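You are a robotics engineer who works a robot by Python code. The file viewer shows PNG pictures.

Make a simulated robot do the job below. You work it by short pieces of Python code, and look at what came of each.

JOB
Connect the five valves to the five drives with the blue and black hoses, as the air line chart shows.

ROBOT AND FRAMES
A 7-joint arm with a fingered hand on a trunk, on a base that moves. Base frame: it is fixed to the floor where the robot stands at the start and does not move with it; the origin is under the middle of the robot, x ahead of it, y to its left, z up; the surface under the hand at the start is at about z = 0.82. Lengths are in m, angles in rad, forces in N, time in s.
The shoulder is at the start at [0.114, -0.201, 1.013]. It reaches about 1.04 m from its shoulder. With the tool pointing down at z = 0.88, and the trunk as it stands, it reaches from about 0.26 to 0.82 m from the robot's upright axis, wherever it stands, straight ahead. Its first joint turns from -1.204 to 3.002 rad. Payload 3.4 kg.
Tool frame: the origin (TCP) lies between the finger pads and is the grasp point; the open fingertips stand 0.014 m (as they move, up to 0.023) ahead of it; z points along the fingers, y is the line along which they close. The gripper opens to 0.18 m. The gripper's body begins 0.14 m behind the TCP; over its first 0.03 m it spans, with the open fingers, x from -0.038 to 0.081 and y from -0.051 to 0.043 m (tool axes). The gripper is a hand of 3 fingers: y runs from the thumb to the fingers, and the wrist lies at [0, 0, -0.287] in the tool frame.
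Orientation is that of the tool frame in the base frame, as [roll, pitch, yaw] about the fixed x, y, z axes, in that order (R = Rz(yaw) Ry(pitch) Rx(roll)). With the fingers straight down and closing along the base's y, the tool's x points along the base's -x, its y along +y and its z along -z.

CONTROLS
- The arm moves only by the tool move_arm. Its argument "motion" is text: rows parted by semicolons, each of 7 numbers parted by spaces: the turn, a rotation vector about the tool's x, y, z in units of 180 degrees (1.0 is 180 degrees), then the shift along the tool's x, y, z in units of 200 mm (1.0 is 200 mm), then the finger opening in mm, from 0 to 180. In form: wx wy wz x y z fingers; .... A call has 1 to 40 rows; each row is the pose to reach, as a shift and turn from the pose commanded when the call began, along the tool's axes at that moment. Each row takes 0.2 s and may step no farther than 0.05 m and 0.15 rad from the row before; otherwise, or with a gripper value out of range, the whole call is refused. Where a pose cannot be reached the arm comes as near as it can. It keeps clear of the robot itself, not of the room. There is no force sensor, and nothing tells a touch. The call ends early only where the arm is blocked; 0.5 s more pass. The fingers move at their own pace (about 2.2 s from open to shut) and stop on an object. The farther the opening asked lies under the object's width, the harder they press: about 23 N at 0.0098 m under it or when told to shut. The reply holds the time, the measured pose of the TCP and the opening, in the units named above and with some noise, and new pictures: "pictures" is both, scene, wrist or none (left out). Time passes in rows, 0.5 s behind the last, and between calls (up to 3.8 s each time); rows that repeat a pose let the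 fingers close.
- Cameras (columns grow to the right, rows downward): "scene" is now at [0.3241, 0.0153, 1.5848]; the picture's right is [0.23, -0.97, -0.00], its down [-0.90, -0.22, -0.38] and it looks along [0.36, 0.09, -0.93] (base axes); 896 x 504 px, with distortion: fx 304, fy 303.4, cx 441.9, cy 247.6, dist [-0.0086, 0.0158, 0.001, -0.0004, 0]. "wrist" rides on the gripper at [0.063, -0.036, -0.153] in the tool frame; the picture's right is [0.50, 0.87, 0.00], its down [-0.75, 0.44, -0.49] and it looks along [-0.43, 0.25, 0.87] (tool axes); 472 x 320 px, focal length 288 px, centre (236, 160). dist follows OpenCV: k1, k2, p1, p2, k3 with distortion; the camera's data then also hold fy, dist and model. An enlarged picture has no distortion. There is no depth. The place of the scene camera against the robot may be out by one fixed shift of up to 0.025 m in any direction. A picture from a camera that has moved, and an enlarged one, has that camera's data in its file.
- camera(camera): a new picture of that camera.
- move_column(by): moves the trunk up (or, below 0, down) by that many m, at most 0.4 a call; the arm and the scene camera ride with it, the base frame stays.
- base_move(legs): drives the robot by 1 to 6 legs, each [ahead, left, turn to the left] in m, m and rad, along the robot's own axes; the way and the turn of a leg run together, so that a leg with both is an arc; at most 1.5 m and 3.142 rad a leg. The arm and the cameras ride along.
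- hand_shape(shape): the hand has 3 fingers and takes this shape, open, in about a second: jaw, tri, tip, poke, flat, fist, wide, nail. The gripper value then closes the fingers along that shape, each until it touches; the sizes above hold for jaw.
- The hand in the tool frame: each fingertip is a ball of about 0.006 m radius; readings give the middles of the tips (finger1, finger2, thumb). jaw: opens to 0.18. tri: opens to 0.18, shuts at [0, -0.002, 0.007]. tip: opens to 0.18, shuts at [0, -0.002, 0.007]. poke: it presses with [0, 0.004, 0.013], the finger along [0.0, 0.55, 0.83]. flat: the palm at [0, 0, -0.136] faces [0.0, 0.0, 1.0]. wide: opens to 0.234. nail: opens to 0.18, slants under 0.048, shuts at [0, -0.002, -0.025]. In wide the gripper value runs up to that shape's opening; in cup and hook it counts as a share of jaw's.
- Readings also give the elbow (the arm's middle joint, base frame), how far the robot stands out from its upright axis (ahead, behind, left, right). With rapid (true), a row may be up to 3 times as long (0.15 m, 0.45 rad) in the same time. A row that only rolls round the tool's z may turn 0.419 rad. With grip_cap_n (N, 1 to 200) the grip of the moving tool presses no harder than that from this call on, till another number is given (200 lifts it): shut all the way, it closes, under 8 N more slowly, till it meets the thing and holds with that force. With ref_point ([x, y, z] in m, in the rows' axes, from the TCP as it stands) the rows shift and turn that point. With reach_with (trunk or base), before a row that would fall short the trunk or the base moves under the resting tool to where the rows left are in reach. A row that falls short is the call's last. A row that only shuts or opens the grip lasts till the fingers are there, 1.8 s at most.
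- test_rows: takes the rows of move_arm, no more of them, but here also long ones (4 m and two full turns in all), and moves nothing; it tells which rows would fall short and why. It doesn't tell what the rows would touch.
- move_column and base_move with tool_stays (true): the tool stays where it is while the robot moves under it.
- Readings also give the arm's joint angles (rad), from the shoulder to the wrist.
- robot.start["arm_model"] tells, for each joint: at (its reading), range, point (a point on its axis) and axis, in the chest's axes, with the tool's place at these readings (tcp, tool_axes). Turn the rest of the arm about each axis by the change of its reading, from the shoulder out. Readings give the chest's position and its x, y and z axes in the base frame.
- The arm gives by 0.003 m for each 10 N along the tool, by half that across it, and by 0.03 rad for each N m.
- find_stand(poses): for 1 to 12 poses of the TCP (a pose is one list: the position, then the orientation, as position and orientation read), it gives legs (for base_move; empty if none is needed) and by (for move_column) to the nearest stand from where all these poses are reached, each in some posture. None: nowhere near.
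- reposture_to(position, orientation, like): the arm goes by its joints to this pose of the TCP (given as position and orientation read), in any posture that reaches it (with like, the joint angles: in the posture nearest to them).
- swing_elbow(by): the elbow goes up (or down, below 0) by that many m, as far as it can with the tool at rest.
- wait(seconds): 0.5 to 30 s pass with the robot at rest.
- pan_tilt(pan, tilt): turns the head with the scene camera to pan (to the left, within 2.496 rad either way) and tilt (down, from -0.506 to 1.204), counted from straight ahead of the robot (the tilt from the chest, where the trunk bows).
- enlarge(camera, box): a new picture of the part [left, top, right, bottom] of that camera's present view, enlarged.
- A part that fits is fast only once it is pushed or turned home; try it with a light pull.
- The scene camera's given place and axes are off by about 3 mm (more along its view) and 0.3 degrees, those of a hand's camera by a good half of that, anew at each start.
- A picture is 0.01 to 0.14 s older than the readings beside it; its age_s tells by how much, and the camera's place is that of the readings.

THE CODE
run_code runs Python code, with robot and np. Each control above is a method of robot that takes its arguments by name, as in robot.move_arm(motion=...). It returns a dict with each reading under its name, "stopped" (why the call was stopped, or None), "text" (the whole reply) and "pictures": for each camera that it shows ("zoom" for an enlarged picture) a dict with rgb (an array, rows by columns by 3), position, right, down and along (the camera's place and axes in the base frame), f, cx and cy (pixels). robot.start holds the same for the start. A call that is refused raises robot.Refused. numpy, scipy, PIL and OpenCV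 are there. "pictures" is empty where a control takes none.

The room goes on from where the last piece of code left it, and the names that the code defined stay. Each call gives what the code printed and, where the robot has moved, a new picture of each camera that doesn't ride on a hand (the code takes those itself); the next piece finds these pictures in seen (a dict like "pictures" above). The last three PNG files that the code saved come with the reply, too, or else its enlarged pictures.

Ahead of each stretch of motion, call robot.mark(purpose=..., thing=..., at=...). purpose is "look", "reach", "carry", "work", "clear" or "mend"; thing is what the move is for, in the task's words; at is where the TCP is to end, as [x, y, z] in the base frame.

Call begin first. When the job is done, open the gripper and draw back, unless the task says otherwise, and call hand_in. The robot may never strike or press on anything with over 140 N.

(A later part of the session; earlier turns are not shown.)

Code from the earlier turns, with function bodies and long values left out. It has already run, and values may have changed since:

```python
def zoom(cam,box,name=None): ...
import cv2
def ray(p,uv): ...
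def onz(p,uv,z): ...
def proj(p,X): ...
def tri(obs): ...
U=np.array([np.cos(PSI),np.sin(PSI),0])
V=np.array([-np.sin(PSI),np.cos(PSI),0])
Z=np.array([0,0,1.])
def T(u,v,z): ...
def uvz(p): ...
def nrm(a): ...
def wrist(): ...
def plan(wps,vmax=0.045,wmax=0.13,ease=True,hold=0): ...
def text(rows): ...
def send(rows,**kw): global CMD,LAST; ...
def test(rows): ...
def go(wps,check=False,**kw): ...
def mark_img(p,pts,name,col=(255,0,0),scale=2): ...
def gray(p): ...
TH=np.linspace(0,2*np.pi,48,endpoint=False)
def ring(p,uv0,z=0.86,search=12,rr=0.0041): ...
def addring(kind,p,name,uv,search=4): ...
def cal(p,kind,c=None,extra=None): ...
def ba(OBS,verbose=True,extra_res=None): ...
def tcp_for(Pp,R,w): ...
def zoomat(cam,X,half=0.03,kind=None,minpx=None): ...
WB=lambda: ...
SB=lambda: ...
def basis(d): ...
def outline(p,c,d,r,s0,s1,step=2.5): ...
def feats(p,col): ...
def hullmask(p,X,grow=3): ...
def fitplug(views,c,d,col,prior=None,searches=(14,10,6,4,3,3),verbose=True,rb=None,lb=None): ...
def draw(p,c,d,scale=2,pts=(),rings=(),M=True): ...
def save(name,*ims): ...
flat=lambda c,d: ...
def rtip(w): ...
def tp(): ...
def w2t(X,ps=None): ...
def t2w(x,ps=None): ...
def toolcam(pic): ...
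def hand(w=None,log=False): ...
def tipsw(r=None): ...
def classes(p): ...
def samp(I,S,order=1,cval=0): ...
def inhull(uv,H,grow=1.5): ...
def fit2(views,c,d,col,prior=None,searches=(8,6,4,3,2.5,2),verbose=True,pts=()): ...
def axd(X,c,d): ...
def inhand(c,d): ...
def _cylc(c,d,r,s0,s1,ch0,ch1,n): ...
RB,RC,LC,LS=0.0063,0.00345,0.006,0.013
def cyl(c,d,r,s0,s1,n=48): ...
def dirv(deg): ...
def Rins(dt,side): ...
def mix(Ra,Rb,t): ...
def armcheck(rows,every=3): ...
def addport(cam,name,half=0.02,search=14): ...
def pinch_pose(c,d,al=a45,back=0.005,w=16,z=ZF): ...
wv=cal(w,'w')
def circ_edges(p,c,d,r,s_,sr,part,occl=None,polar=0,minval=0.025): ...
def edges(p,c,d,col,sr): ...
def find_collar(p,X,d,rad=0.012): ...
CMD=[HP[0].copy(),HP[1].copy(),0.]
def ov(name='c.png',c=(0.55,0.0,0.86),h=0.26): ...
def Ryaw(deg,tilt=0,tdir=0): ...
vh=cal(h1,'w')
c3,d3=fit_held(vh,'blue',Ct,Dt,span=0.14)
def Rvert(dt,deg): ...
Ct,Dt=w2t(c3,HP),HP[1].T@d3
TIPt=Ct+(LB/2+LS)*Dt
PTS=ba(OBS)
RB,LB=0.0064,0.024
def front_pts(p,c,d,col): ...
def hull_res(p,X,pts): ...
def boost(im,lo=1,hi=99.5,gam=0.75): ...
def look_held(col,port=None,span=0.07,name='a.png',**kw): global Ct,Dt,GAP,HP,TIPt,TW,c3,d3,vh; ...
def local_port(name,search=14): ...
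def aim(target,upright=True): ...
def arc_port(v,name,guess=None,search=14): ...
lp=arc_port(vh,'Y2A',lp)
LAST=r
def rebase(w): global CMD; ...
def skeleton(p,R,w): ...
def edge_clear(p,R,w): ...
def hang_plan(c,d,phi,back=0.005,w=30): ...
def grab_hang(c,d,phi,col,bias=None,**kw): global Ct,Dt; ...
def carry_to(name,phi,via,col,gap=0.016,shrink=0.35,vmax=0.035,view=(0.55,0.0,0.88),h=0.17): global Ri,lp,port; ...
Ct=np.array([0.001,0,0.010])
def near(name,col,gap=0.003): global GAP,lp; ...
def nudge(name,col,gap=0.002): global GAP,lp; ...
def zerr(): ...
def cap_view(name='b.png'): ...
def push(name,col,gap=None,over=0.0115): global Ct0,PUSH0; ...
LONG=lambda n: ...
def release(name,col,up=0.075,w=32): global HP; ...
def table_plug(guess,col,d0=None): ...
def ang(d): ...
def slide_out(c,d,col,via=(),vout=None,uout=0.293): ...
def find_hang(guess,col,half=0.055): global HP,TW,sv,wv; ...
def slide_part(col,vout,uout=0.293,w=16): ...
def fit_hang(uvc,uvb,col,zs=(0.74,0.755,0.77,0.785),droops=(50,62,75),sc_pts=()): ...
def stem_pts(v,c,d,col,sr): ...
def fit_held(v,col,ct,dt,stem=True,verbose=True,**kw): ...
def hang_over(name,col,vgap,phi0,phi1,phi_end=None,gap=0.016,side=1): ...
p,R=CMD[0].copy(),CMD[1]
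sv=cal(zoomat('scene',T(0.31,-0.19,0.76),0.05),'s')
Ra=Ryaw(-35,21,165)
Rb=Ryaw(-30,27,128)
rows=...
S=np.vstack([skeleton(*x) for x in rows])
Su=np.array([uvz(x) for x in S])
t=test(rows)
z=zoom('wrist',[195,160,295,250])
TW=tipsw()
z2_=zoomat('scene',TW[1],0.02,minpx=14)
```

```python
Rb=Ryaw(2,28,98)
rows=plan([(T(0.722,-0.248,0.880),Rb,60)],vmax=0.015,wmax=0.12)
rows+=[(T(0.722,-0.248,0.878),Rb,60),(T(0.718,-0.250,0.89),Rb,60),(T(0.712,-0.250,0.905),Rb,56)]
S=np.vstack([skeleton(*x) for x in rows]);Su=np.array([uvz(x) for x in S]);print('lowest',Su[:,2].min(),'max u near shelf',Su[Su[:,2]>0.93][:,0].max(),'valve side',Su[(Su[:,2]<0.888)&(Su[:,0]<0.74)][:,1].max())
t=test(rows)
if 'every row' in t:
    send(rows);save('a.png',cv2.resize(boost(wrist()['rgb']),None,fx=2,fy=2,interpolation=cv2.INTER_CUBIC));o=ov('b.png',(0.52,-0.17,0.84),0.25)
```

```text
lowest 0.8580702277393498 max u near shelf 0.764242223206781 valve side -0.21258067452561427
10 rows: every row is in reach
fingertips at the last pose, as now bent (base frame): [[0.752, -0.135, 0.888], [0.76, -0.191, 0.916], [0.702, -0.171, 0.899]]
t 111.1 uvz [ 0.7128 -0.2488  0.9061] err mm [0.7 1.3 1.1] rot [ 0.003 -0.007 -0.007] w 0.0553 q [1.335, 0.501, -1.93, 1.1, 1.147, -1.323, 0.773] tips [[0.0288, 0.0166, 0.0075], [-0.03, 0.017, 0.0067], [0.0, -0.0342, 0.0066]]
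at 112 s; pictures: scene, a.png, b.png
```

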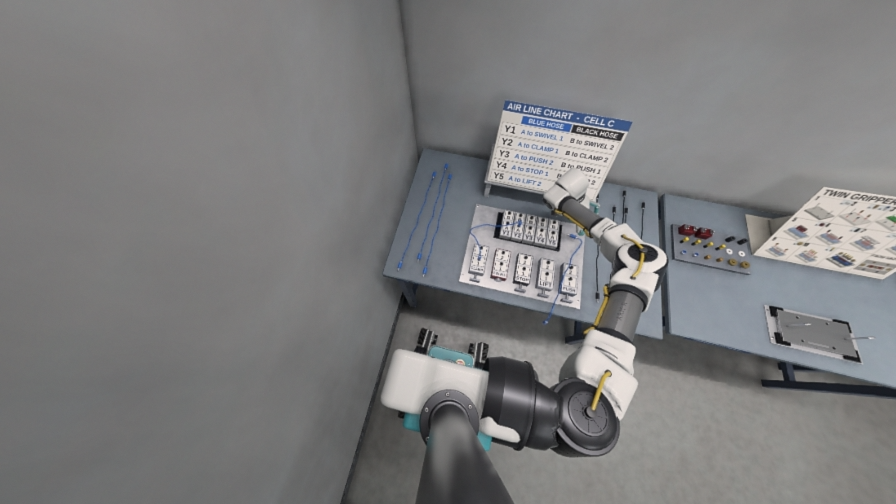

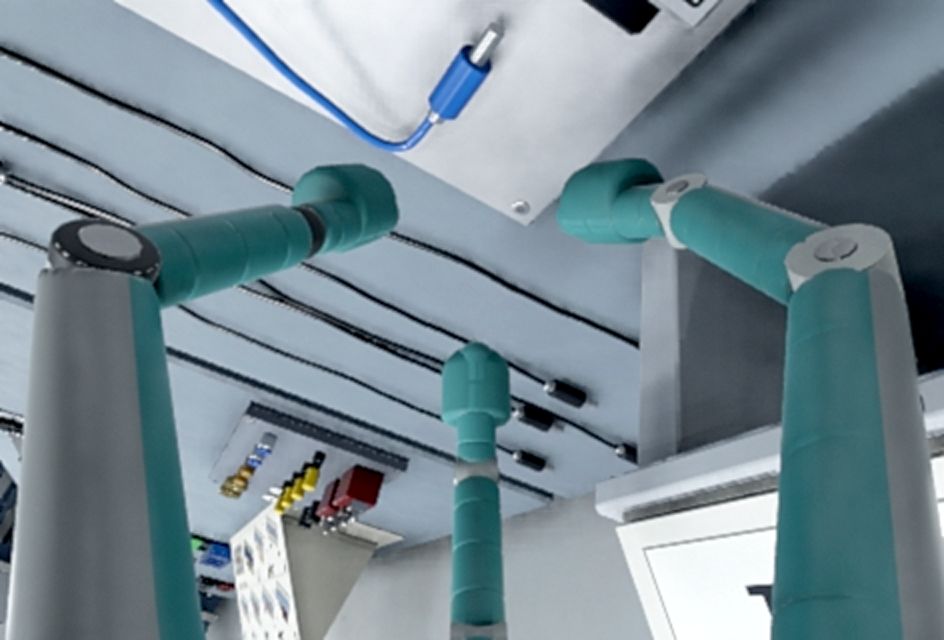

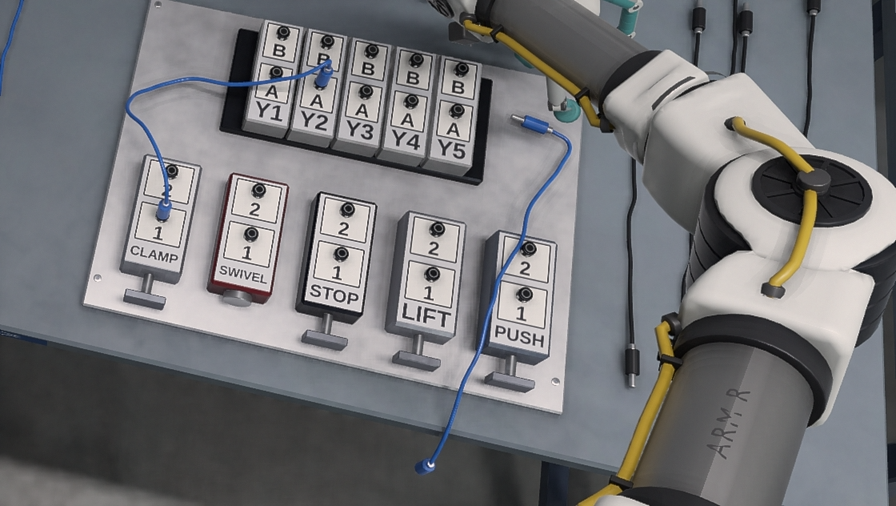

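```python
def to_hang(g,phi,via=(),zh=0.832):
    hv=T(min(g@U-0.008,0.302),g@V,zh)
    rows=plan(list(via)+[(hv+T(0.005,0,0.05),Ryaw(phi,9),38),(hv,Ryaw(phi,4),38)],vmax=0.045);t=test(rows)
    if 'every row' not in t: armcheck(rows);return
    return send(rows)
def scene_hang(o,uv,z=0.745):
    g=onz(o,uv,z);s_=cal(zoomat('scene',g,0.02,minpx=22),'s');print('guess',uvz(g));return g,s_
g2,sv0=scene_hang(o,(425,466));save('b.png',sv0['rgb'])
robot.mark(purpose='reach',thing='blue hose',at=[float(x) for x in g2])
r=to_hang(g2,0,via=[(T(0.62,-0.24,0.96),Ryaw(1,16,95),45),(T(0.42,-0.2,0.96),Ryaw(0,6),38)])
if r: find_hang(g2,'blue')
```

```text
guess [ 0.3271 -0.1988  0.745 ]
13 rows: every row is in reach
fingertips at the last pose, as now bent (base frame): [[0.337, -0.129, 0.825], [0.344, -0.187, 0.824], [0.29, -0.164, 0.828]]
t 114.9 uvz [ 0.3022 -0.1985  0.8329] err mm [0.2 0.4 0.9] rot [ 0.008  0.001 -0.004] w 0.0365 q [1.089, 1.304, -2.026, 2.265, 0.857, -1.035, 1.194] tips [[0.022, 0.0129, 0.0077], [-0.0206, 0.0114, 0.0074], [0.0005, -0.0246, 0.0066]]
at 115 s; pictures: scene, b.png, a.png
```

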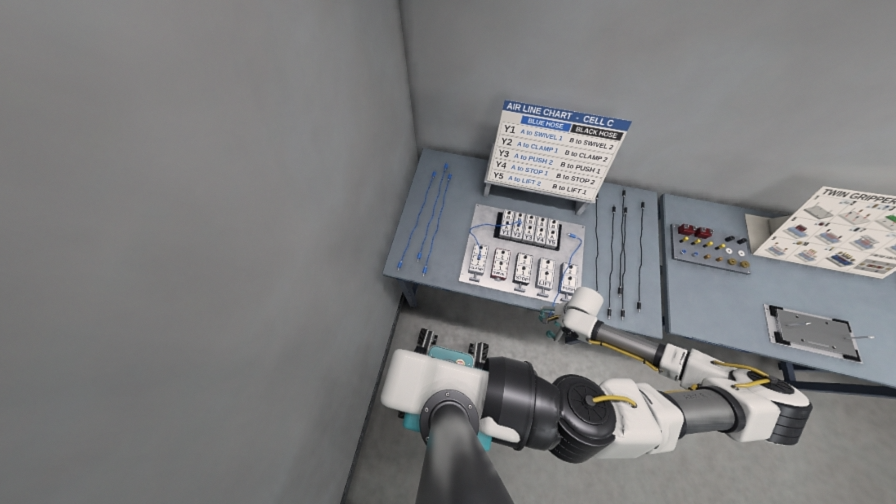

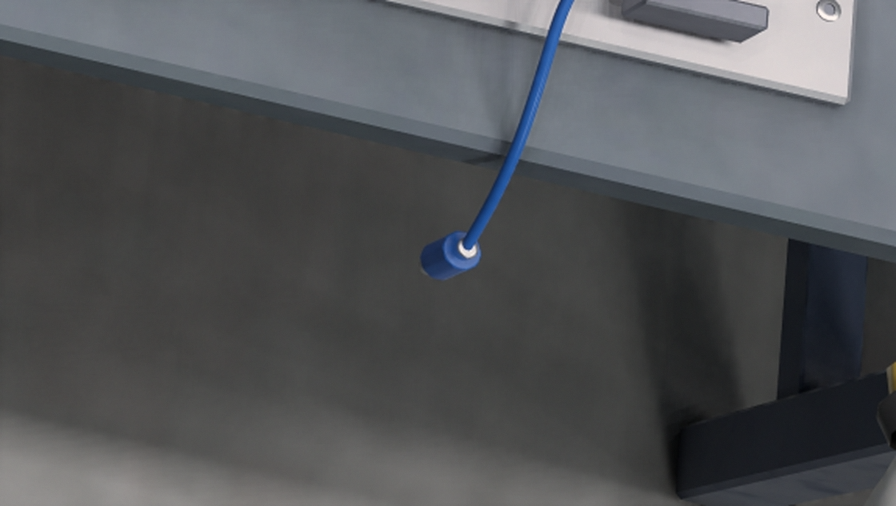

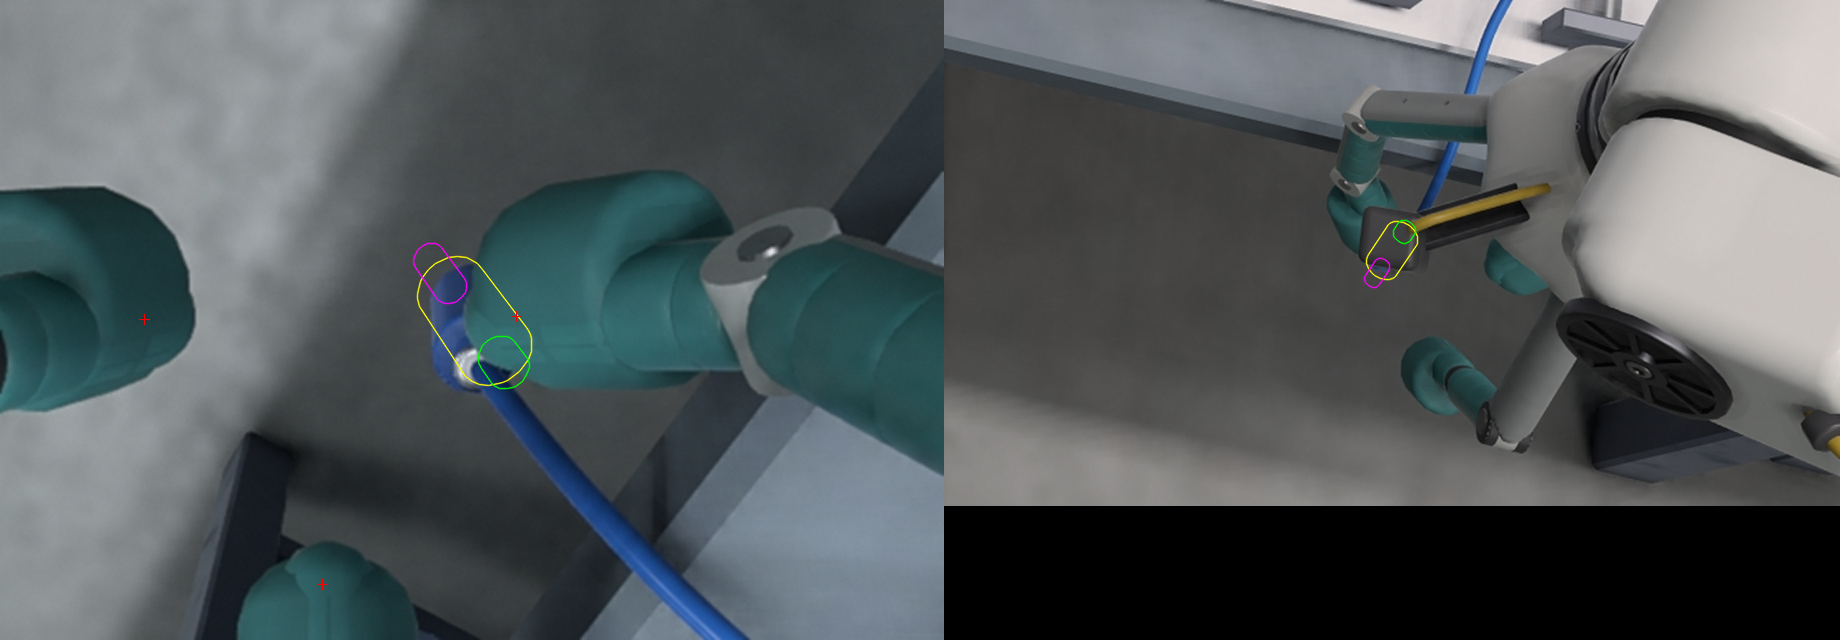

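```python
def hang_two(uvc,sv0,suvc,suvb,col):
    X,e=tri([(wv,np.array(uvc)/2),(sv0,suvc)]);print('collar',uvz(X),np.round(e,4))
    o_,rd=ray(sv0,suvb);ts=np.linspace(0.9,1.6,2801);P=o_+ts[:,None]*rd;dist=np.linalg.norm(P-X,axis=1);i=np.where((dist<=0.018))[0];c=P[i[-1]] if len(i) else P[dist.argmin()];d=nrm(c-X);c=X+0.018*d;print('rough',uvz(c),uvz(d))
    w2=cal(zoomat('wrist',c,0.02),'w')
    c,d=fit2([w2],c,d,col,searches=(9,7,5,4,3,2.5,2),pts=[(sv0,-0.018,suvc,1.),(sv0,0,suvb,1.5)])
    vb=dict(w2);vb['rgb']=boost(w2['rgb']);save('a.png',draw(w2,c,d)[:,150:800],draw(vb,None,None)[:,150:800]);return c,d
cc,dd=hang_two((476,370),sv0,(467,246),(450,257),'blue');p,R=hang_plan(cc,dd,0,back=0.003)
```

```text
collar [ 0.2832 -0.1442  0.9569] [0.0008 0.0008]
rough [ 0.2832 -0.1441  0.9389] [-0.0004  0.0061 -1.    ]
fit {'body': 37, 'collar': 1, 'stem': 0} score 30.4 c [ 0.2837 -0.1441  0.9404] d [-0.0094 -0.0475 -0.9988]
droop 87 tilt 2.77590846936765 theta 4
at 115 s; pictures: a.png
```

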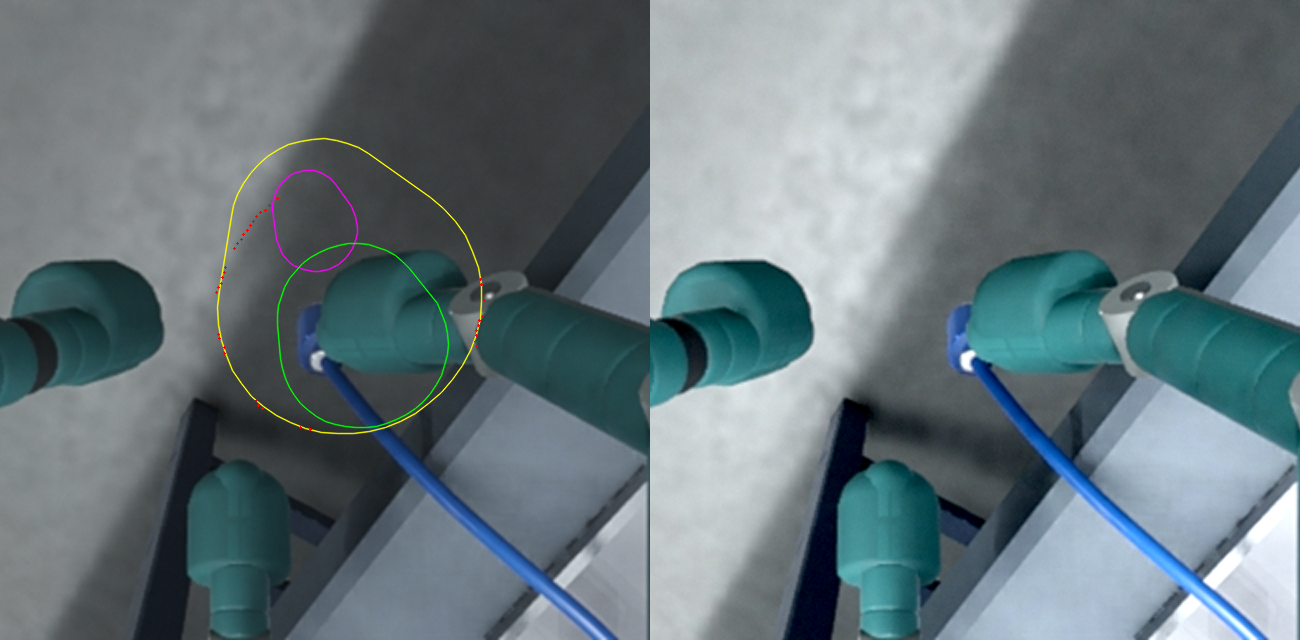

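```python
cc,dd=fit_hang((476,370),(468,322),'blue',zs=(0.70,0.715,0.73,0.745),droops=(80,))
```

```text
92 [ 0.3242 -0.1956  0.7618] [-0.0236  0.0502 -0.9985]
92 [ 0.3266 -0.1989  0.7492] [-0.0404  0.0836 -0.9957]
90 [ 0.3251 -0.1968  0.7573] [-0.032   0.0655 -0.9973]
68 [ 0.3322 -0.2071  0.7187] [-0.0763  0.1381 -0.9875]
at 115 s; pictures: a.png
```

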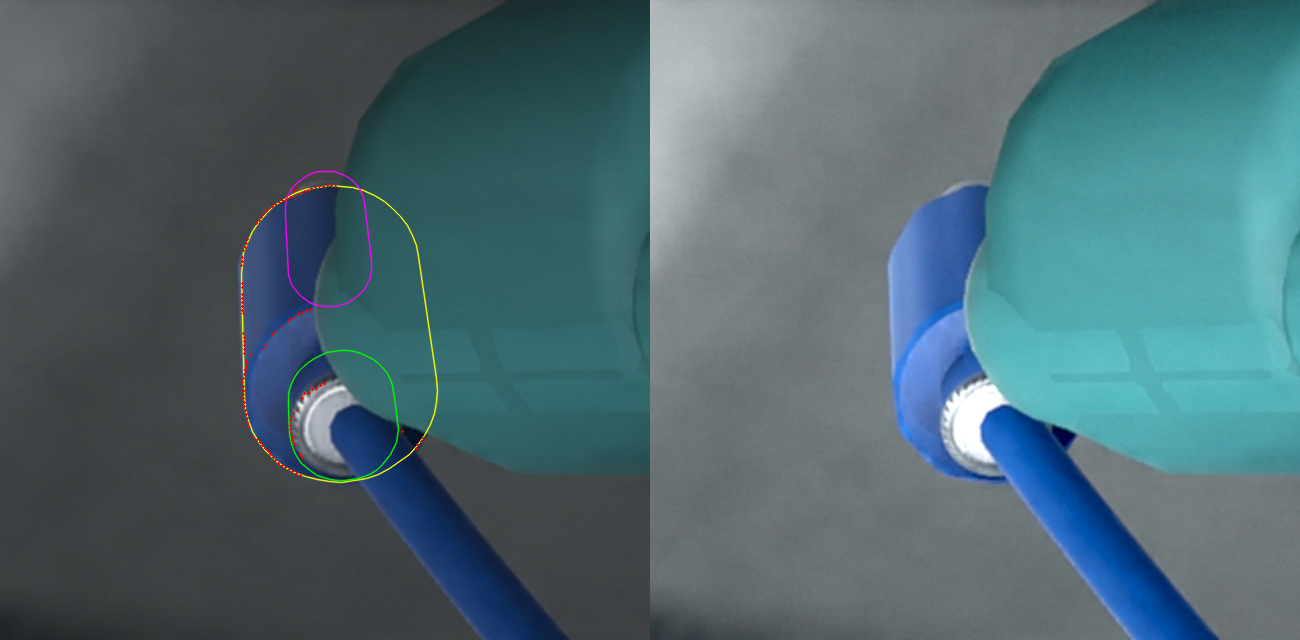

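```python
cg=T(0.325,-0.197,0.756);dg=T(-0.03,0.06,-1);dg=nrm(dg)
p,R=hang_plan(cg,dg,0,back=0.003,w=34);p1=p-0.026*R[:,2]-0.004*U
rows=plan([(p1,R,36)],vmax=0.025);print([round(edge_clear(*x)*1e3) for x in rows])
if 'every row' in test(rows):
    send(rows);HP=hand(log=True);TW=tipsw();wv=cal(zoomat('wrist',cg,0.025),'w');res=[]
    for z in (0.745,0.755,0.765):
        g=onz(sv0,(450,257),z);c,d=fit2([wv],g,dg,'blue',searches=(14,10,7,5,4,3,2.5,2),verbose=False);res.append((fit2.score,c,d,fitplug.M));print(round(fit2.score),uvz(c),uvz(d))
    _,cc,dd,fitplug.M=max(res,key=lambda t:t[0]);save('a.png',draw(wv,cc,dd,pts=TW))
```

```text
droop 86 tilt -24.162232025762094 theta 26
[17, 14, 12, 12, 13, 13]
6 rows: every row is in reach
fingertips at the last pose, as now bent (base frame): [[0.342, -0.133, 0.788], [0.346, -0.176, 0.788], [0.31, -0.159, 0.773]]
t 116.6 uvz [ 0.3072 -0.1956  0.7915] err mm [-0.6  1.5  2.4] rot [ 0.002 -0.003 -0.006] w 0.0365 q [0.677, 1.325, -2.046, 2.135, -0.281, -0.834, 1.88] tips [[0.022, 0.0129, 0.0077], [-0.0206, 0.0114, 0.0074], [0.0005, -0.0246, 0.0066]]
19 [ 0.3317 -0.2001  0.7452] [ 0.2629 -0.0586 -0.963 ]
78 [ 0.3237 -0.1929  0.7555] [-0.1291  0.0931 -0.9872]
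163 [ 0.324  -0.1933  0.7662] [ 0.108  -0.0503 -0.9929]
at 117 s; pictures: scene, a.png
```

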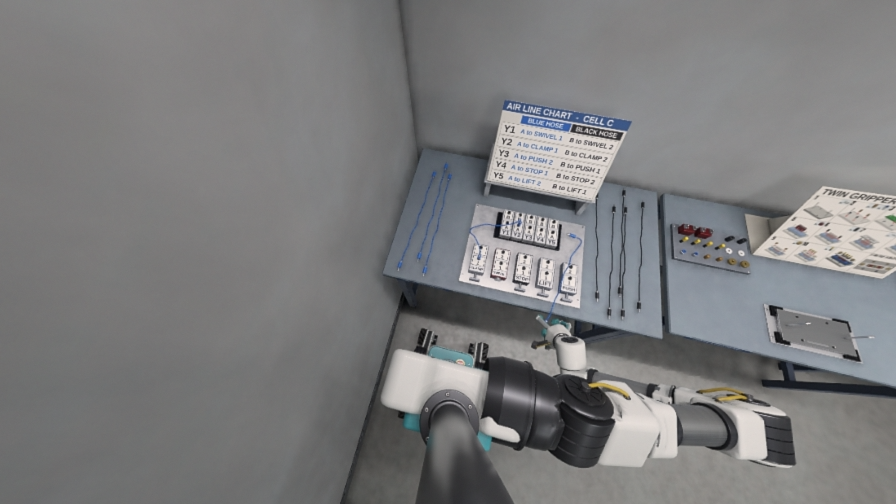

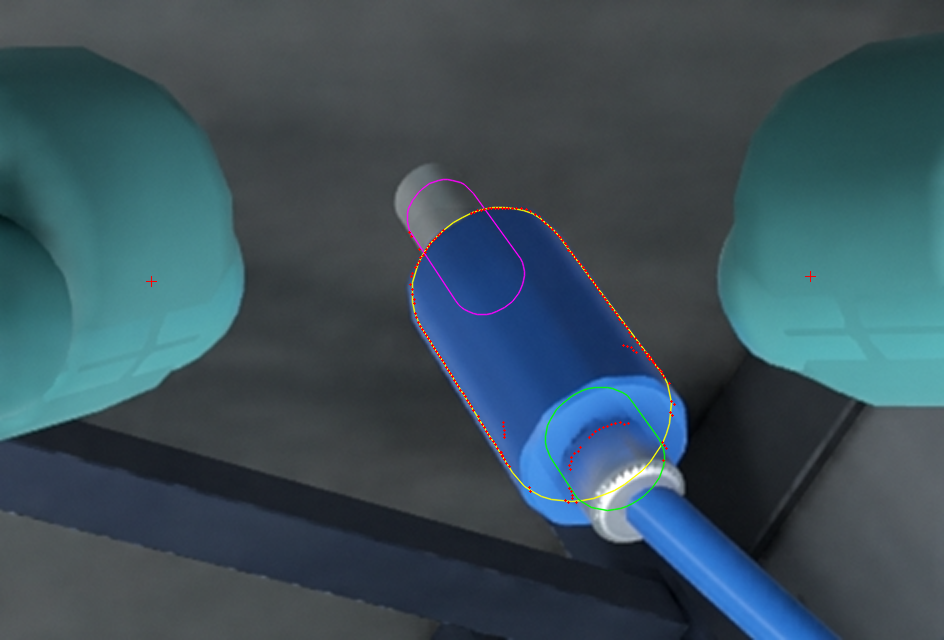

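```python
def fit_ct(v,uvc,uvt,col,zs,scale=2):
    uvc=np.array(uvc)/scale;uvt=np.array(uvt)/scale;res=[];L=LB+LC+LS
    for z in zs:
        X=onz(v,uvc,z+0.017);o_,rd=ray(v,uvt);b=(X-o_)@rd;h2=L*L-np.sum((X-o_-b*rd)**2);Y=o_+rd*(b+np.sqrt(max(h2,0)));d=nrm(Y-X);c=X+0.018*d
        c,d=fit2([v],c,d,col,searches=(7,5,4,3,2.5,2),verbose=False,pts=[(v,-0.018,uvc,1.5),(v,0.0245,uvt,1.5)]);res.append((fit2.score,c,d,fitplug.M))
    res.sort(key=lambda t:-t[0])
    for s_,c,d,_ in res[:3]: print(round(s_),uvz(c),uvz(d))
    _,c,d,fitplug.M=res[0];save('a.png',draw(v,c,d,pts=TW));return c,d
cc,dd=fit_ct(wv,(640,503),(429,198),'blue',(0.755,0.765,0.775));p,R=hang_plan(cc,dd,0,back=0.002)
```

```text
219 [ 0.3228 -0.1927  0.7693] [-0.0021  0.0129 -0.9999]
219 [ 0.3232 -0.193   0.7687] [-0.0048  0.0139 -0.9999]
215 [ 0.3239 -0.1933  0.7678] [-0.0078  0.0157 -0.9998]
droop 89 tilt -24.25136559275012 theta 24
at 117 s; pictures: a.png
```

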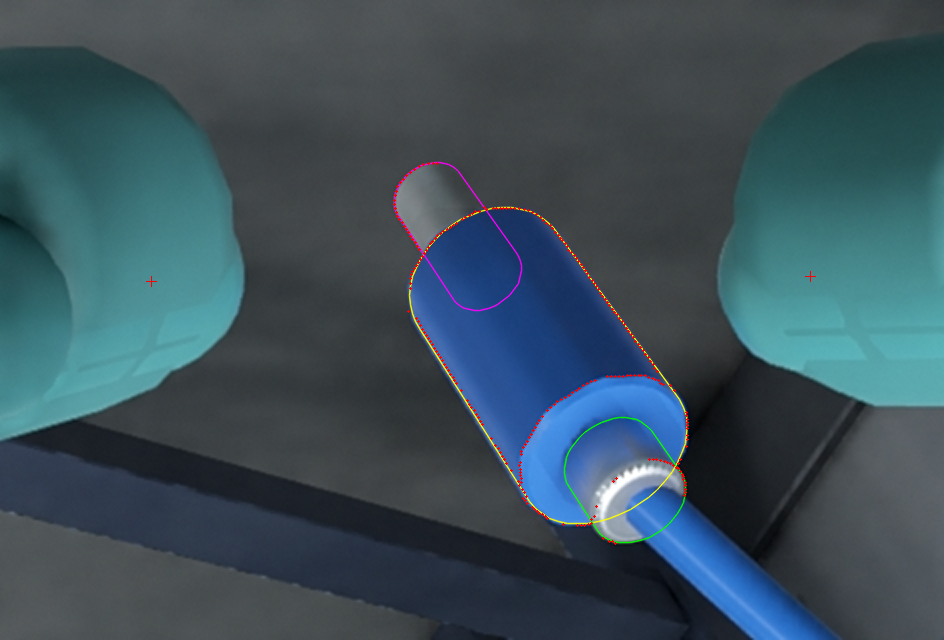

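```python
CAP=9
def grab_hang(c,d,phi,col,bias=None,back=0.002,**kw):
    global Ct,Dt
    p,R=hang_plan(c,d,phi,back=back,**kw);bias=0.5*(HP[0]+np.array(LAST['position']))-CMD[0] if bias is None else bias;pn=p.copy();p=p-bias*0.8
    dz=CMD[0][2]-p[2];wp=[]
    if dz>0.03: wp.append((p-0.45*dz*R[:,2]-0.005*U,mix(CMD[1],R,0.8),34))
    rows=plan(wp+[(p,R,29)],vmax=0.025);cl=[round(edge_clear(x[0]+bias*.8,x[1],x[2])*1e3) for x in rows];print('clear',cl)
    rows+=[(p,R,24),(p,R,0),(p,R,0)]
    if min(cl)<-1 or 'every row' not in test(rows): return None
    r=send(rows,grip_cap_n=CAP);Ct,Dt=np.array([0,-.001,.007]),nrm(0.5*(R.T@d)+[0,0,.5]);look_held(col,span=0.12);return r
r=grab_hang(cc,dd,0,'blue')
```

```text
droop 89 tilt -24.25136559275012 theta 24
clear [2]
4 rows: every row is in reach
fingertips at the last pose, as now bent (base frame): [[0.354, -0.129, 0.775], [0.358, -0.172, 0.776], [0.322, -0.155, 0.76]]
t 118.4 uvz [ 0.3208 -0.1922  0.7782] err mm [0.7 2.2 1.8] rot [ 0.002 -0.001 -0.006] w 0.0089 q [0.731, 1.281, -2.086, 2.093, -0.258, -0.826, 1.895] tips [[0.0082, 0.0036, 0.0071], [-0.0091, 0.0057, 0.0066], [0.0002, -0.0104, 0.0072]]
  front 22 stem 13 score 152 tip before stem [-0.8 -6.5 32.1]
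  tool c [-0.6 -1.1  7.6] d [-0.0049 -0.2184  0.9758] theta 12.6 tip [-0.7 -6.6 32. ] dist to fingers [ 9.9 10.7  9.2] axial [-1.5 -2.4  1.6]
at 118 s; pictures: scene, a.png
```

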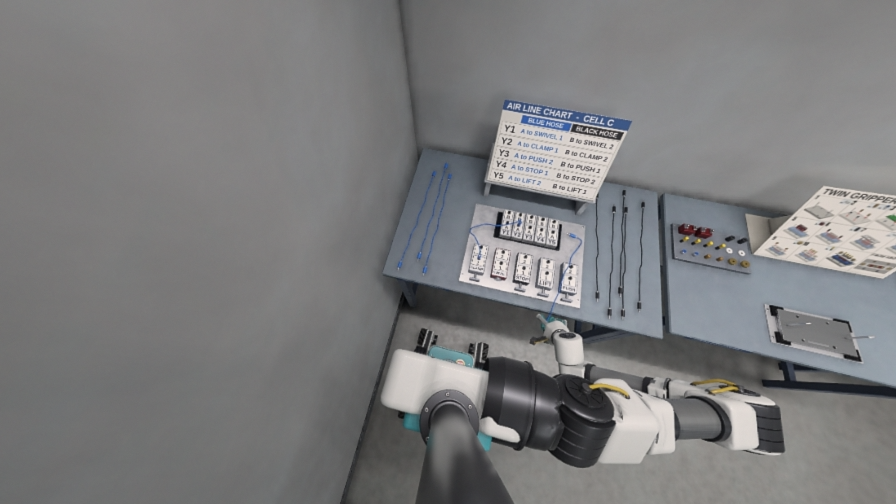

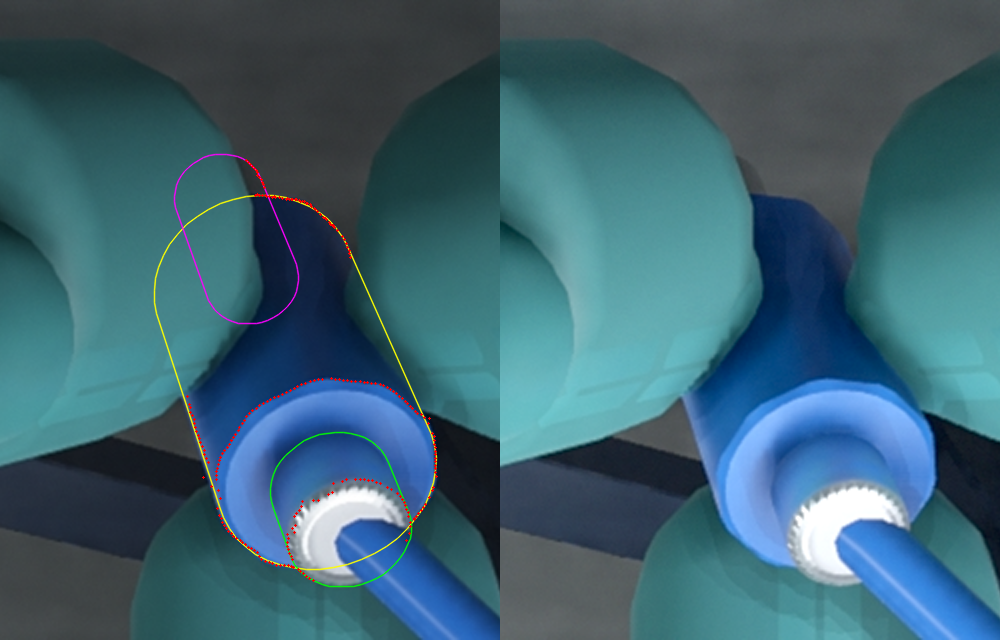

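```python
robot.mark(purpose='carry',thing='blue hose to Y5 A',at=[float(x) for x in PTS['Y5A']+0.03*Z])
wp=[(T(0.308,-0.193,0.83),Ryaw(3,-8),0),(T(0.32,-0.193,0.92),Ryaw(15,8),0),(T(0.335,-0.193,1.08),Ryaw(70,17),0),(T(0.335,-0.195,1.25),Ryaw(150,18),0)]
rows=plan(wp,vmax=0.035);print([round(edge_clear(*x)*1e3) for x in rows[:6]]);t=test(rows)
if 'every row' in t:
    send(rows);look_held('blue',span=0.12);o=ov('b.png',(0.45,-0.15,0.9),0.22)
else: armcheck(rows)
```

```text
[12, 17, 25, 44, 72, 99]
25 rows: every row is in reach
fingertips at the last pose, as now bent (base frame): [[0.346, -0.159, 1.246], [0.351, -0.142, 1.244], [0.362, -0.157, 1.241]]
t 123.9 uvz [ 0.3332 -0.1938  1.2517] err mm [-1.9  1.   1.7] rot [ 0.004 -0.001 -0.004] w 0.0088 q [1.908, 1.304, -1.484, 2.274, 2.197, -1.972, -1.504] tips [[0.0069, 0.0041, 0.0071], [-0.0091, 0.0057, 0.0066], [-0.0003, -0.0101, 0.0073]]
  front 5 stem 11 score 132 tip before stem [-0.9 -6.4 31.2]
  tool c [-1.  -0.7  7.1] d [ 0.0185 -0.2011  0.9794] theta 11.6 tip [-0.6 -5.7 31.6] dist to fingers [ 9.1 10.1  9.3] axial [-0.8 -1.9  2.1]
at 128 s; pictures: scene, a.png, b.png
```

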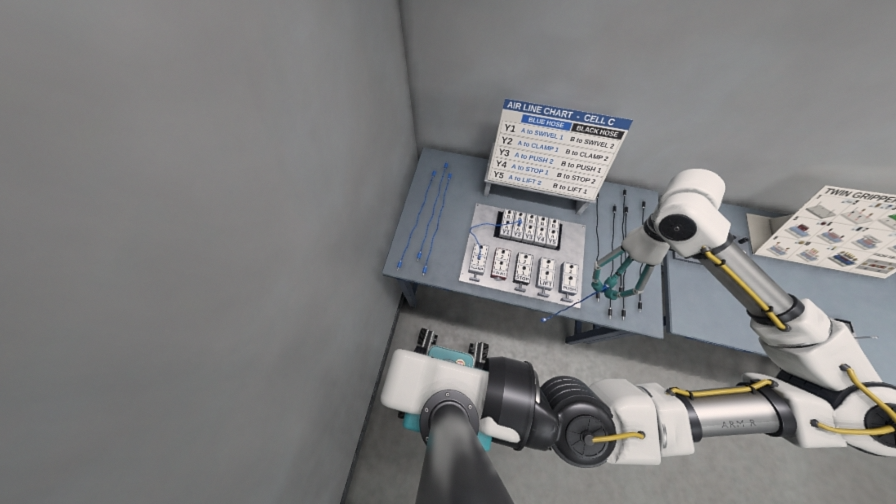

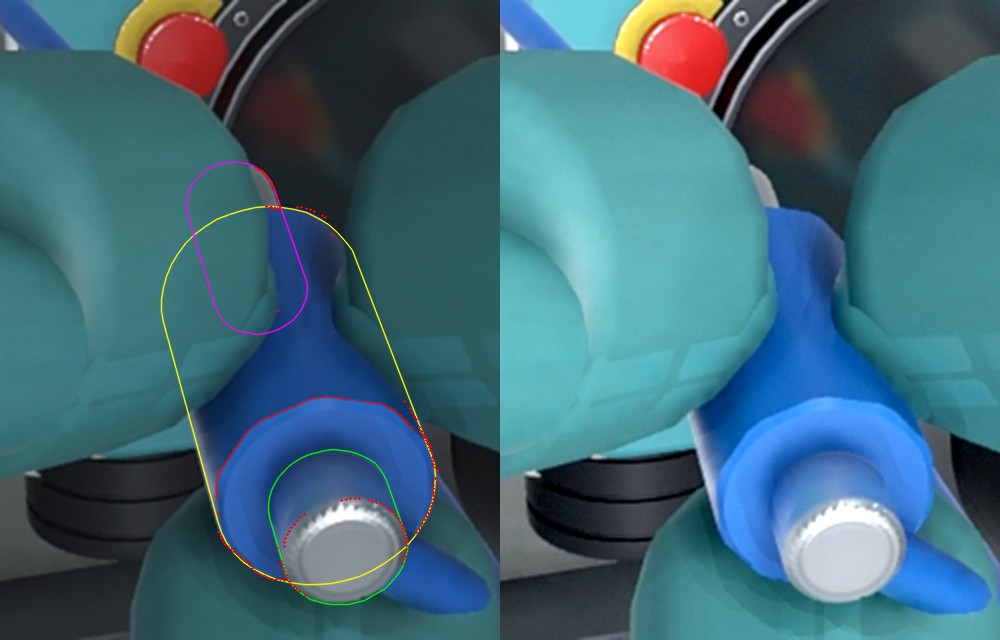

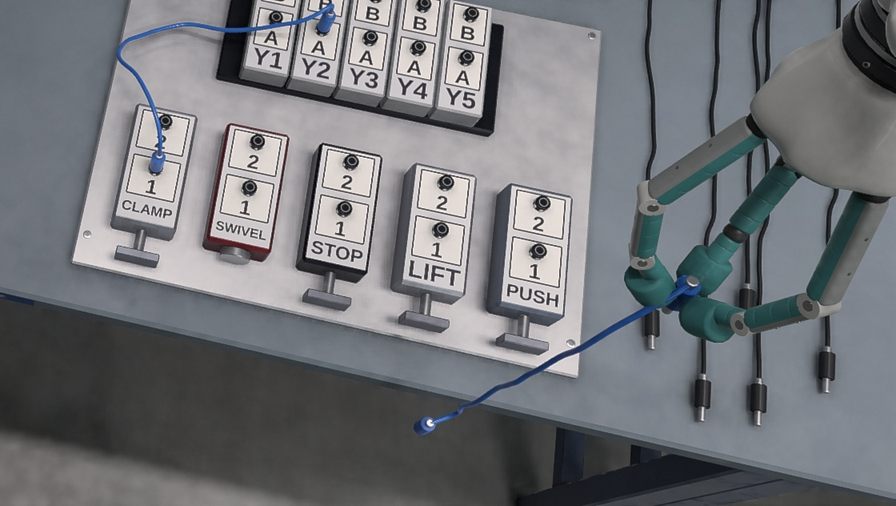

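```python
vg=-0.195
r=carry_to('Y5A',175,[(T(0.335,vg,1.15),Ryaw(172,18)),(T(0.42,vg,1.07),Ryaw(175,9)),(T(0.585,-0.168,1.0),None)],'blue',shrink=1.0,vmax=0.035,view=(0.5,-0.1,0.86),h=0.22)
```

```text
17 rows: every row is in reach
fingertips at the last pose, as now bent (base frame): [[0.666, -0.08, 0.923], [0.663, -0.064, 0.923], [0.679, -0.073, 0.92]]
t 132.1 uvz [ 0.6577 -0.1543  0.9293] err mm [ 0.9 -0.2  2.8] rot [ 0.007 -0.008  0.003] w 0.0088 q [1.337, 0.552, -1.662, 1.054, 1.627, -1.435, -2.562] tips [[0.0069, 0.0041, 0.0071], [-0.0091, 0.0057, 0.0066], [0.0003, -0.0101, 0.006]]
  front 14 stem 0 score 47 tip before stem [-4.1 -4.2 32.4]
  tool c [ 0.4 -0.2  8.1] d [-0.1788 -0.1585  0.971 ] theta 13.8 tip [-4.1 -4.2 32.4] dist to fingers [ 7.4 11.3 10.1] axial [-2.8 -0.7 -0.5]
  tip-port uvz mm [-3.1  4.  17.3] tilt [-0.016  0.205] hand-cmd [ 0.8 -1.1  1.6]
  ring Y5A offset mm [-0.45 -2.34  0.  ] k 0.94 q 61
at 132 s; pictures: scene, a.png, b.png
```

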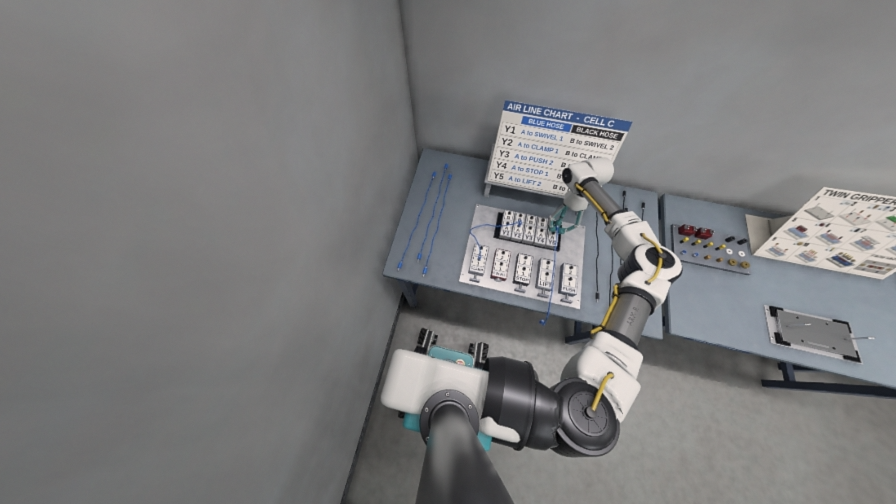

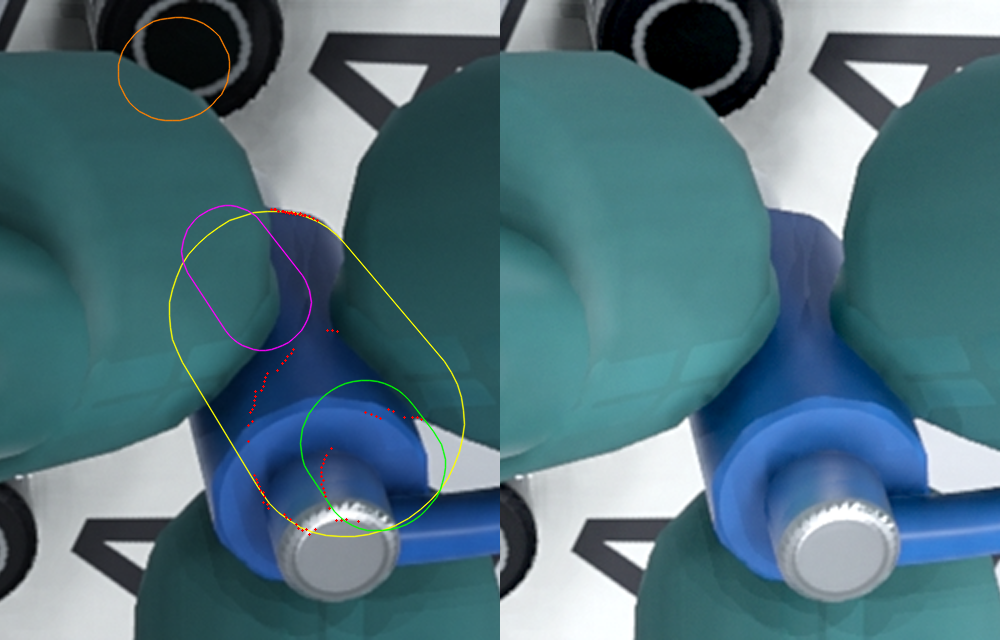

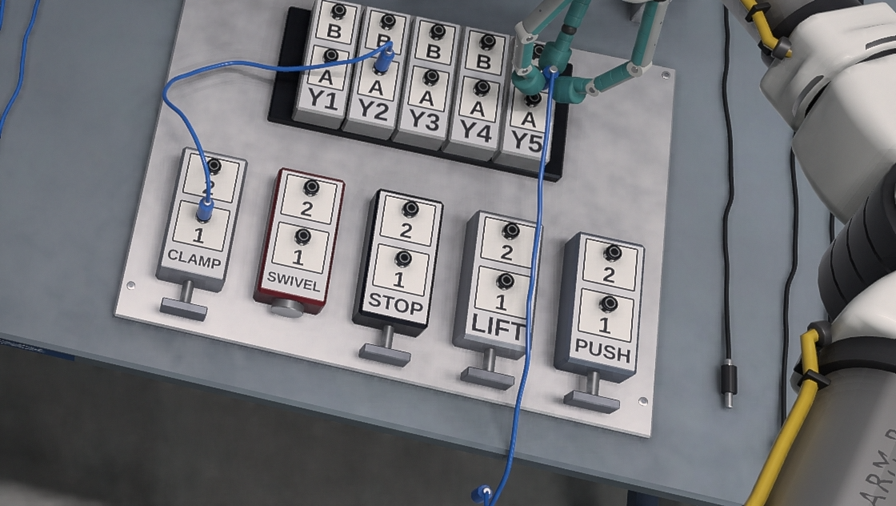

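```python
def find_collar(p,X,d,rad=0.008):
    im=classes(p)[0];wht=np.log(im.min(-1)+20);c=proj(p,X);a,b=basis(d);u=np.outer(np.cos(TH),a)+np.outer(np.sin(TH),b)
    k=rad*p['f']/np.linalg.norm(X-p['position']);g=np.arange(-k,k,1.0);G=np.stack(np.meshgrid(g,g),-1).reshape(-1,2)+c
    f=lambda r:samp(wht,G[:,None,:]+(proj(p,X+r*u)-c)[None],cval=3.5)
    sc=np.sort(np.minimum(f(.0031),f(.0026))-f(.0044),1)[:,12:].mean(1)-0.02*np.linalg.norm(G-c,axis=1)/k
    return G[sc.argmax()]
Ct,Dt=np.array([-.001,-.0007,.0071]),nrm([0.0185,-0.2,0.98])
look_held('blue',lp,span=0.05);print(find_collar(vh,t2w(Ct-0.018*Dt,HP),HP[1]@Dt))
```

```text
front 15 stem 10 score 127 tip before stem [-0.8 -5.1 31.5]
  tool c [-1.2 -0.7  7.1] d [ 0.0155 -0.1873  0.9822] theta 10.8 tip [-0.8 -5.4 31.6] dist to fingers [ 9.4 10.   9.6] axial [-0.7 -1.8  0.7]
  tip-port uvz mm [-1.6  3.  17.8] tilt [-0.006  0.009] hand-cmd [ 0.8 -1.1  1.6]
[281.5114 276.6263]
at 132 s; pictures: a.png
```

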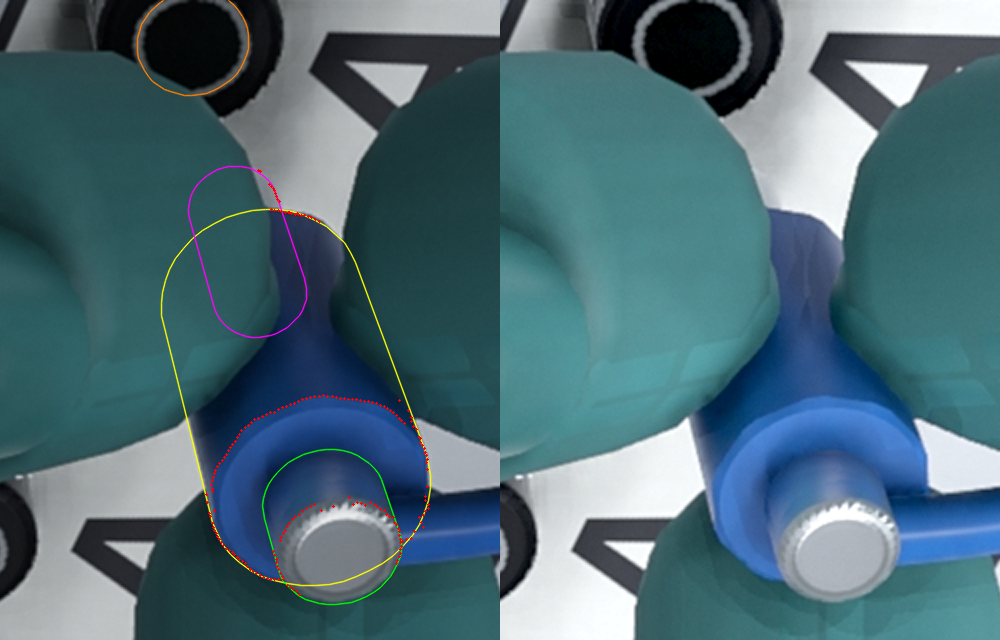

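```python
FILLED={'Y2A','C1'}
PORTS=[n for n in PTS if n[0].isupper()]
def ring_offsets(name,maxd=0.105,verbose=True):
    base=cal(wrist(),'w');tl=classes(base)[1];out={}
    for n in sorted(PORTS,key=lambda n:np.linalg.norm(PTS[n]-PTS[name])):
        if n in FILLED or np.linalg.norm(PTS[n]-PTS[name])>maxd or len(out)>=4: continue
        uv=proj(base,PTS[n])
        if not(12<uv[0]<460 and 12<uv[1]<308) or (PTS[n]-base['position'])@base['along']<0.05: continue
        z=cal(zoomat('wrist',PTS[n],0.012),'w');c,k,q=ring(z,proj(z,PTS[n]+OFF).round(),z=PTS[n][2],search=16)
        if q>48 and .9<k<1.02: out[n]=onz(z,c,PTS[n][2])-PTS[n]
    if verbose: print('  rings',{n:np.round(uvz(o)[:2]*1e3,2).tolist() for n,o in out.items()})
    return out
OFF=np.zeros(3);REL={}
def local_port(name):
    global OFF
    ro=ring_offsets(name)
    if name in ro:
        for n in ro: REL[(name,n)]=ro[name]-ro[n]
        OFF=ro[name]
    elif ro:
        w=np.array([(3 if (name,n) in REL else 1)/np.linalg.norm(PTS[n]-PTS[name])**2 for n in ro]);OFF=sum(wi*(ro[n]+REL.get((name,n),0)) for wi,n in zip(w,ro))/w.sum()
    else: print('  no ring seen')
    local_port.ro=ro;return PTS[name]+OFF
def measure(name,col,**kw):
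    global lp,GAP
    look_held(col,None,span=0.05,**kw);lp=local_port(name);la=arc_port(vh,name,lp,search=7 if local_port.ro else 16)
    if name not in local_port.ro and not local_port.ro: lp=la
    elif name not in local_port.ro: lp=0.5*(lp+la)
    GAP=HP[0]+HP[1]@TIPt-lp;print('  gap uvz mm',np.round(uvz(GAP)*1e3,2),'tilt',np.round(uvz(d3)[:2],3))
    vb=dict(vh);vb['rgb']=boost(vh['rgb']);save('a.png',draw(vh,c3,d3,rings=[lp])[:,220:720],draw(vb,None,None)[:,220:720])
def near(name,col,gap=0.003):
    p,R=aim(lp+gap*Z);go([(p,R,0)],vmax=0.01);measure(name,col)
def nudge(name,col,gap=0.0025):
    d=-GAP.copy();d[2]=min(d[2]+gap,0.001) if GAP[2]>0.004 or GAP[2]<0.001 else 0;send([(CMD[0]+d,CMD[1],0)]);measure(name,col)
OFF=lp-PTS['Y5A'];lp=local_port('Y5A')
near('Y5A','blue')
```

```text
rings {'Y5A': [-0.48, -2.29], 'Y4A': [-0.51, -2.18], 'Y5B': [-0.44, -2.06], 'Y3A': [-0.6, -2.3]}
t 133.2 uvz [ 0.6592 -0.1576  0.9142] err mm [ 1.1 -0.8  2.5] rot [ 0.007 -0.001  0.002] w 0.0088 q [1.316, 0.536, -1.662, 1.021, 1.613, -1.421, -2.576] tips [[0.0069, 0.0041, 0.0071], [-0.0091, 0.0057, 0.0066], [0.0003, -0.0101, 0.006]]
  front 15 stem 16 score 145 tip before stem [-0.6 -5.  31.7]
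  tool c [-1.2 -0.6  7.3] d [ 0.027  -0.1815  0.983 ] theta 10.6 tip [-0.6 -5.2 31.9] dist to fingers [9.4 9.9 9.7] axial [-0.9 -2.1  0.4]
  rings {'Y4A': [0.15, -1.5], 'Y5B': [0.42, -1.72], 'Y3A': [0.1, -1.96], 'Y3B': [-0.03, -1.53]}
  arc Y5A [ 0.15 -0.03  0.  ] q 2
  gap uvz mm [-1.47 -0.88  4.5 ] tilt [-0.013 -0.009]
at 133 s; pictures: scene, a.png
```

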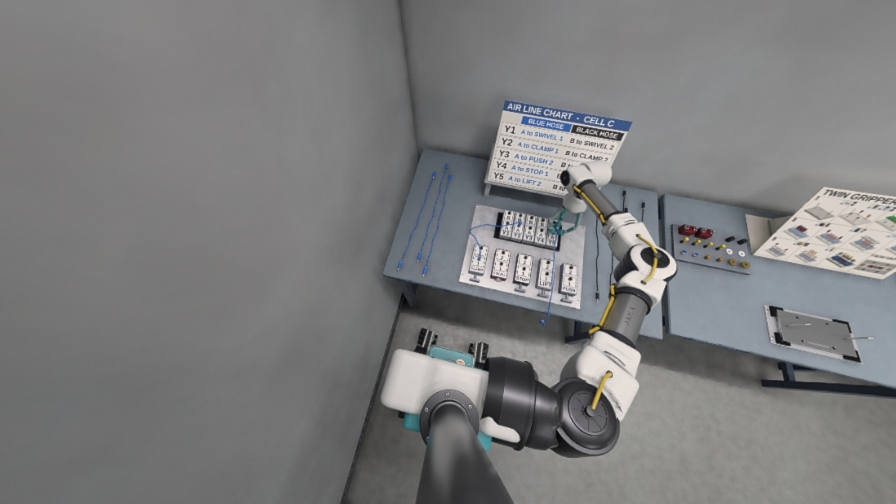

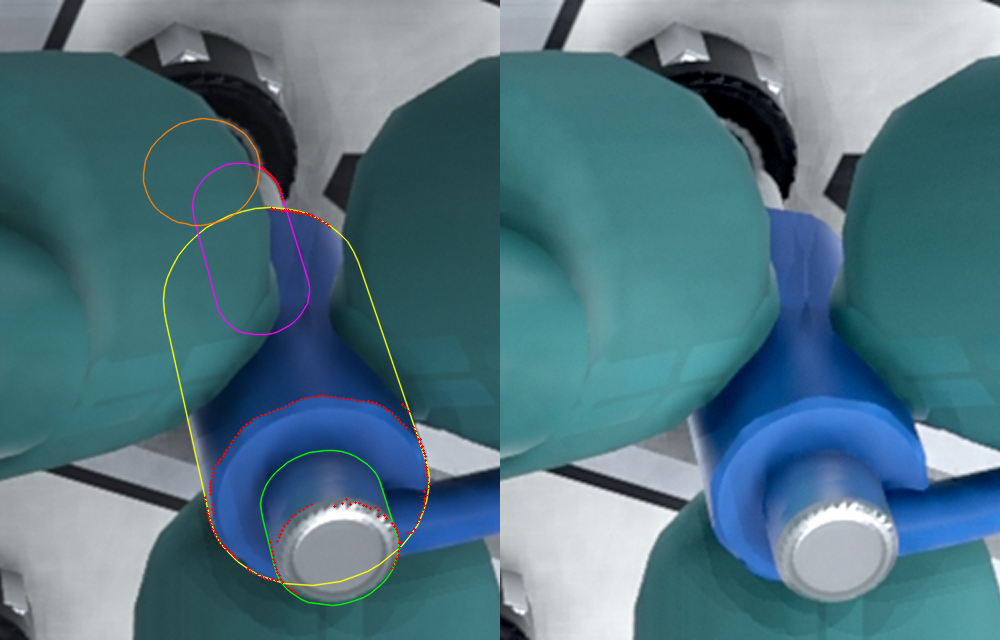

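```python
print(FILLED,CAP); print({k:np.round(uvz(v),4) for k,v in PTS.items()})
```

```text
{'C1', 'Y2A'} 9
{'C1': array([0.4824, 0.1126, 0.87  ]), 'C2': array([0.5293, 0.113 , 0.8699]), 'L1': array([ 0.4836, -0.1512,  0.87  ]), 'L2': array([ 0.5308, -0.151 ,  0.87  ]), 'P1': array([ 0.484 , -0.2392,  0.87  ]), 'P2': array([ 0.5311, -0.2388,  0.87  ]), 'S1': array([ 0.4833, -0.0634,  0.8698]), 'S2': array([ 0.5302, -0.0629,  0.8701]), 'W1': array([0.4827, 0.0247, 0.8701]), 'W2': array([0.5297, 0.0251, 0.8701]), 'Y1A': array([0.6581, 0.0298, 0.8783]), 'Y1B': array([0.7062, 0.0301, 0.8783]), 'Y2A': array([ 0.6583, -0.0162,  0.8783]), 'Y2B': array([ 0.7064, -0.0159,  0.8784]), 'Y3A': array([ 0.6585, -0.0622,  0.8783]), 'Y3B': array([ 0.7067, -0.062 ,  0.8782]), 'Y4A': array([ 0.6587, -0.1082,  0.8783]), 'Y4B': array([ 0.7068, -0.108 ,  0.8783]), 'Y5A': array([ 0.6589, -0.1542,  0.8783]), 'Y5B': array([ 0.7069, -0.1539,  0.8783]), 'bn1': array([0.4172, 0.2242, 0.8272]), 'bn1tip': array([0.3931, 0.2257, 0.8257]), 'bn2': array([0.4294, 0.2561, 0.8272]), 'bn3': array([0.3979, 0.311 , 0.8272]), 'bn3tip': array([0.3739, 0.3104, 0.8279]), 'bn4': array([0.4519, 0.3483, 0.8272]), 'screw': array([0.416 , 0.1613, 0.8282]), 'screw2': array([0.737 , 0.1636, 0.8285])}
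at 133 s; pictures: none, as the robot has not moved
```

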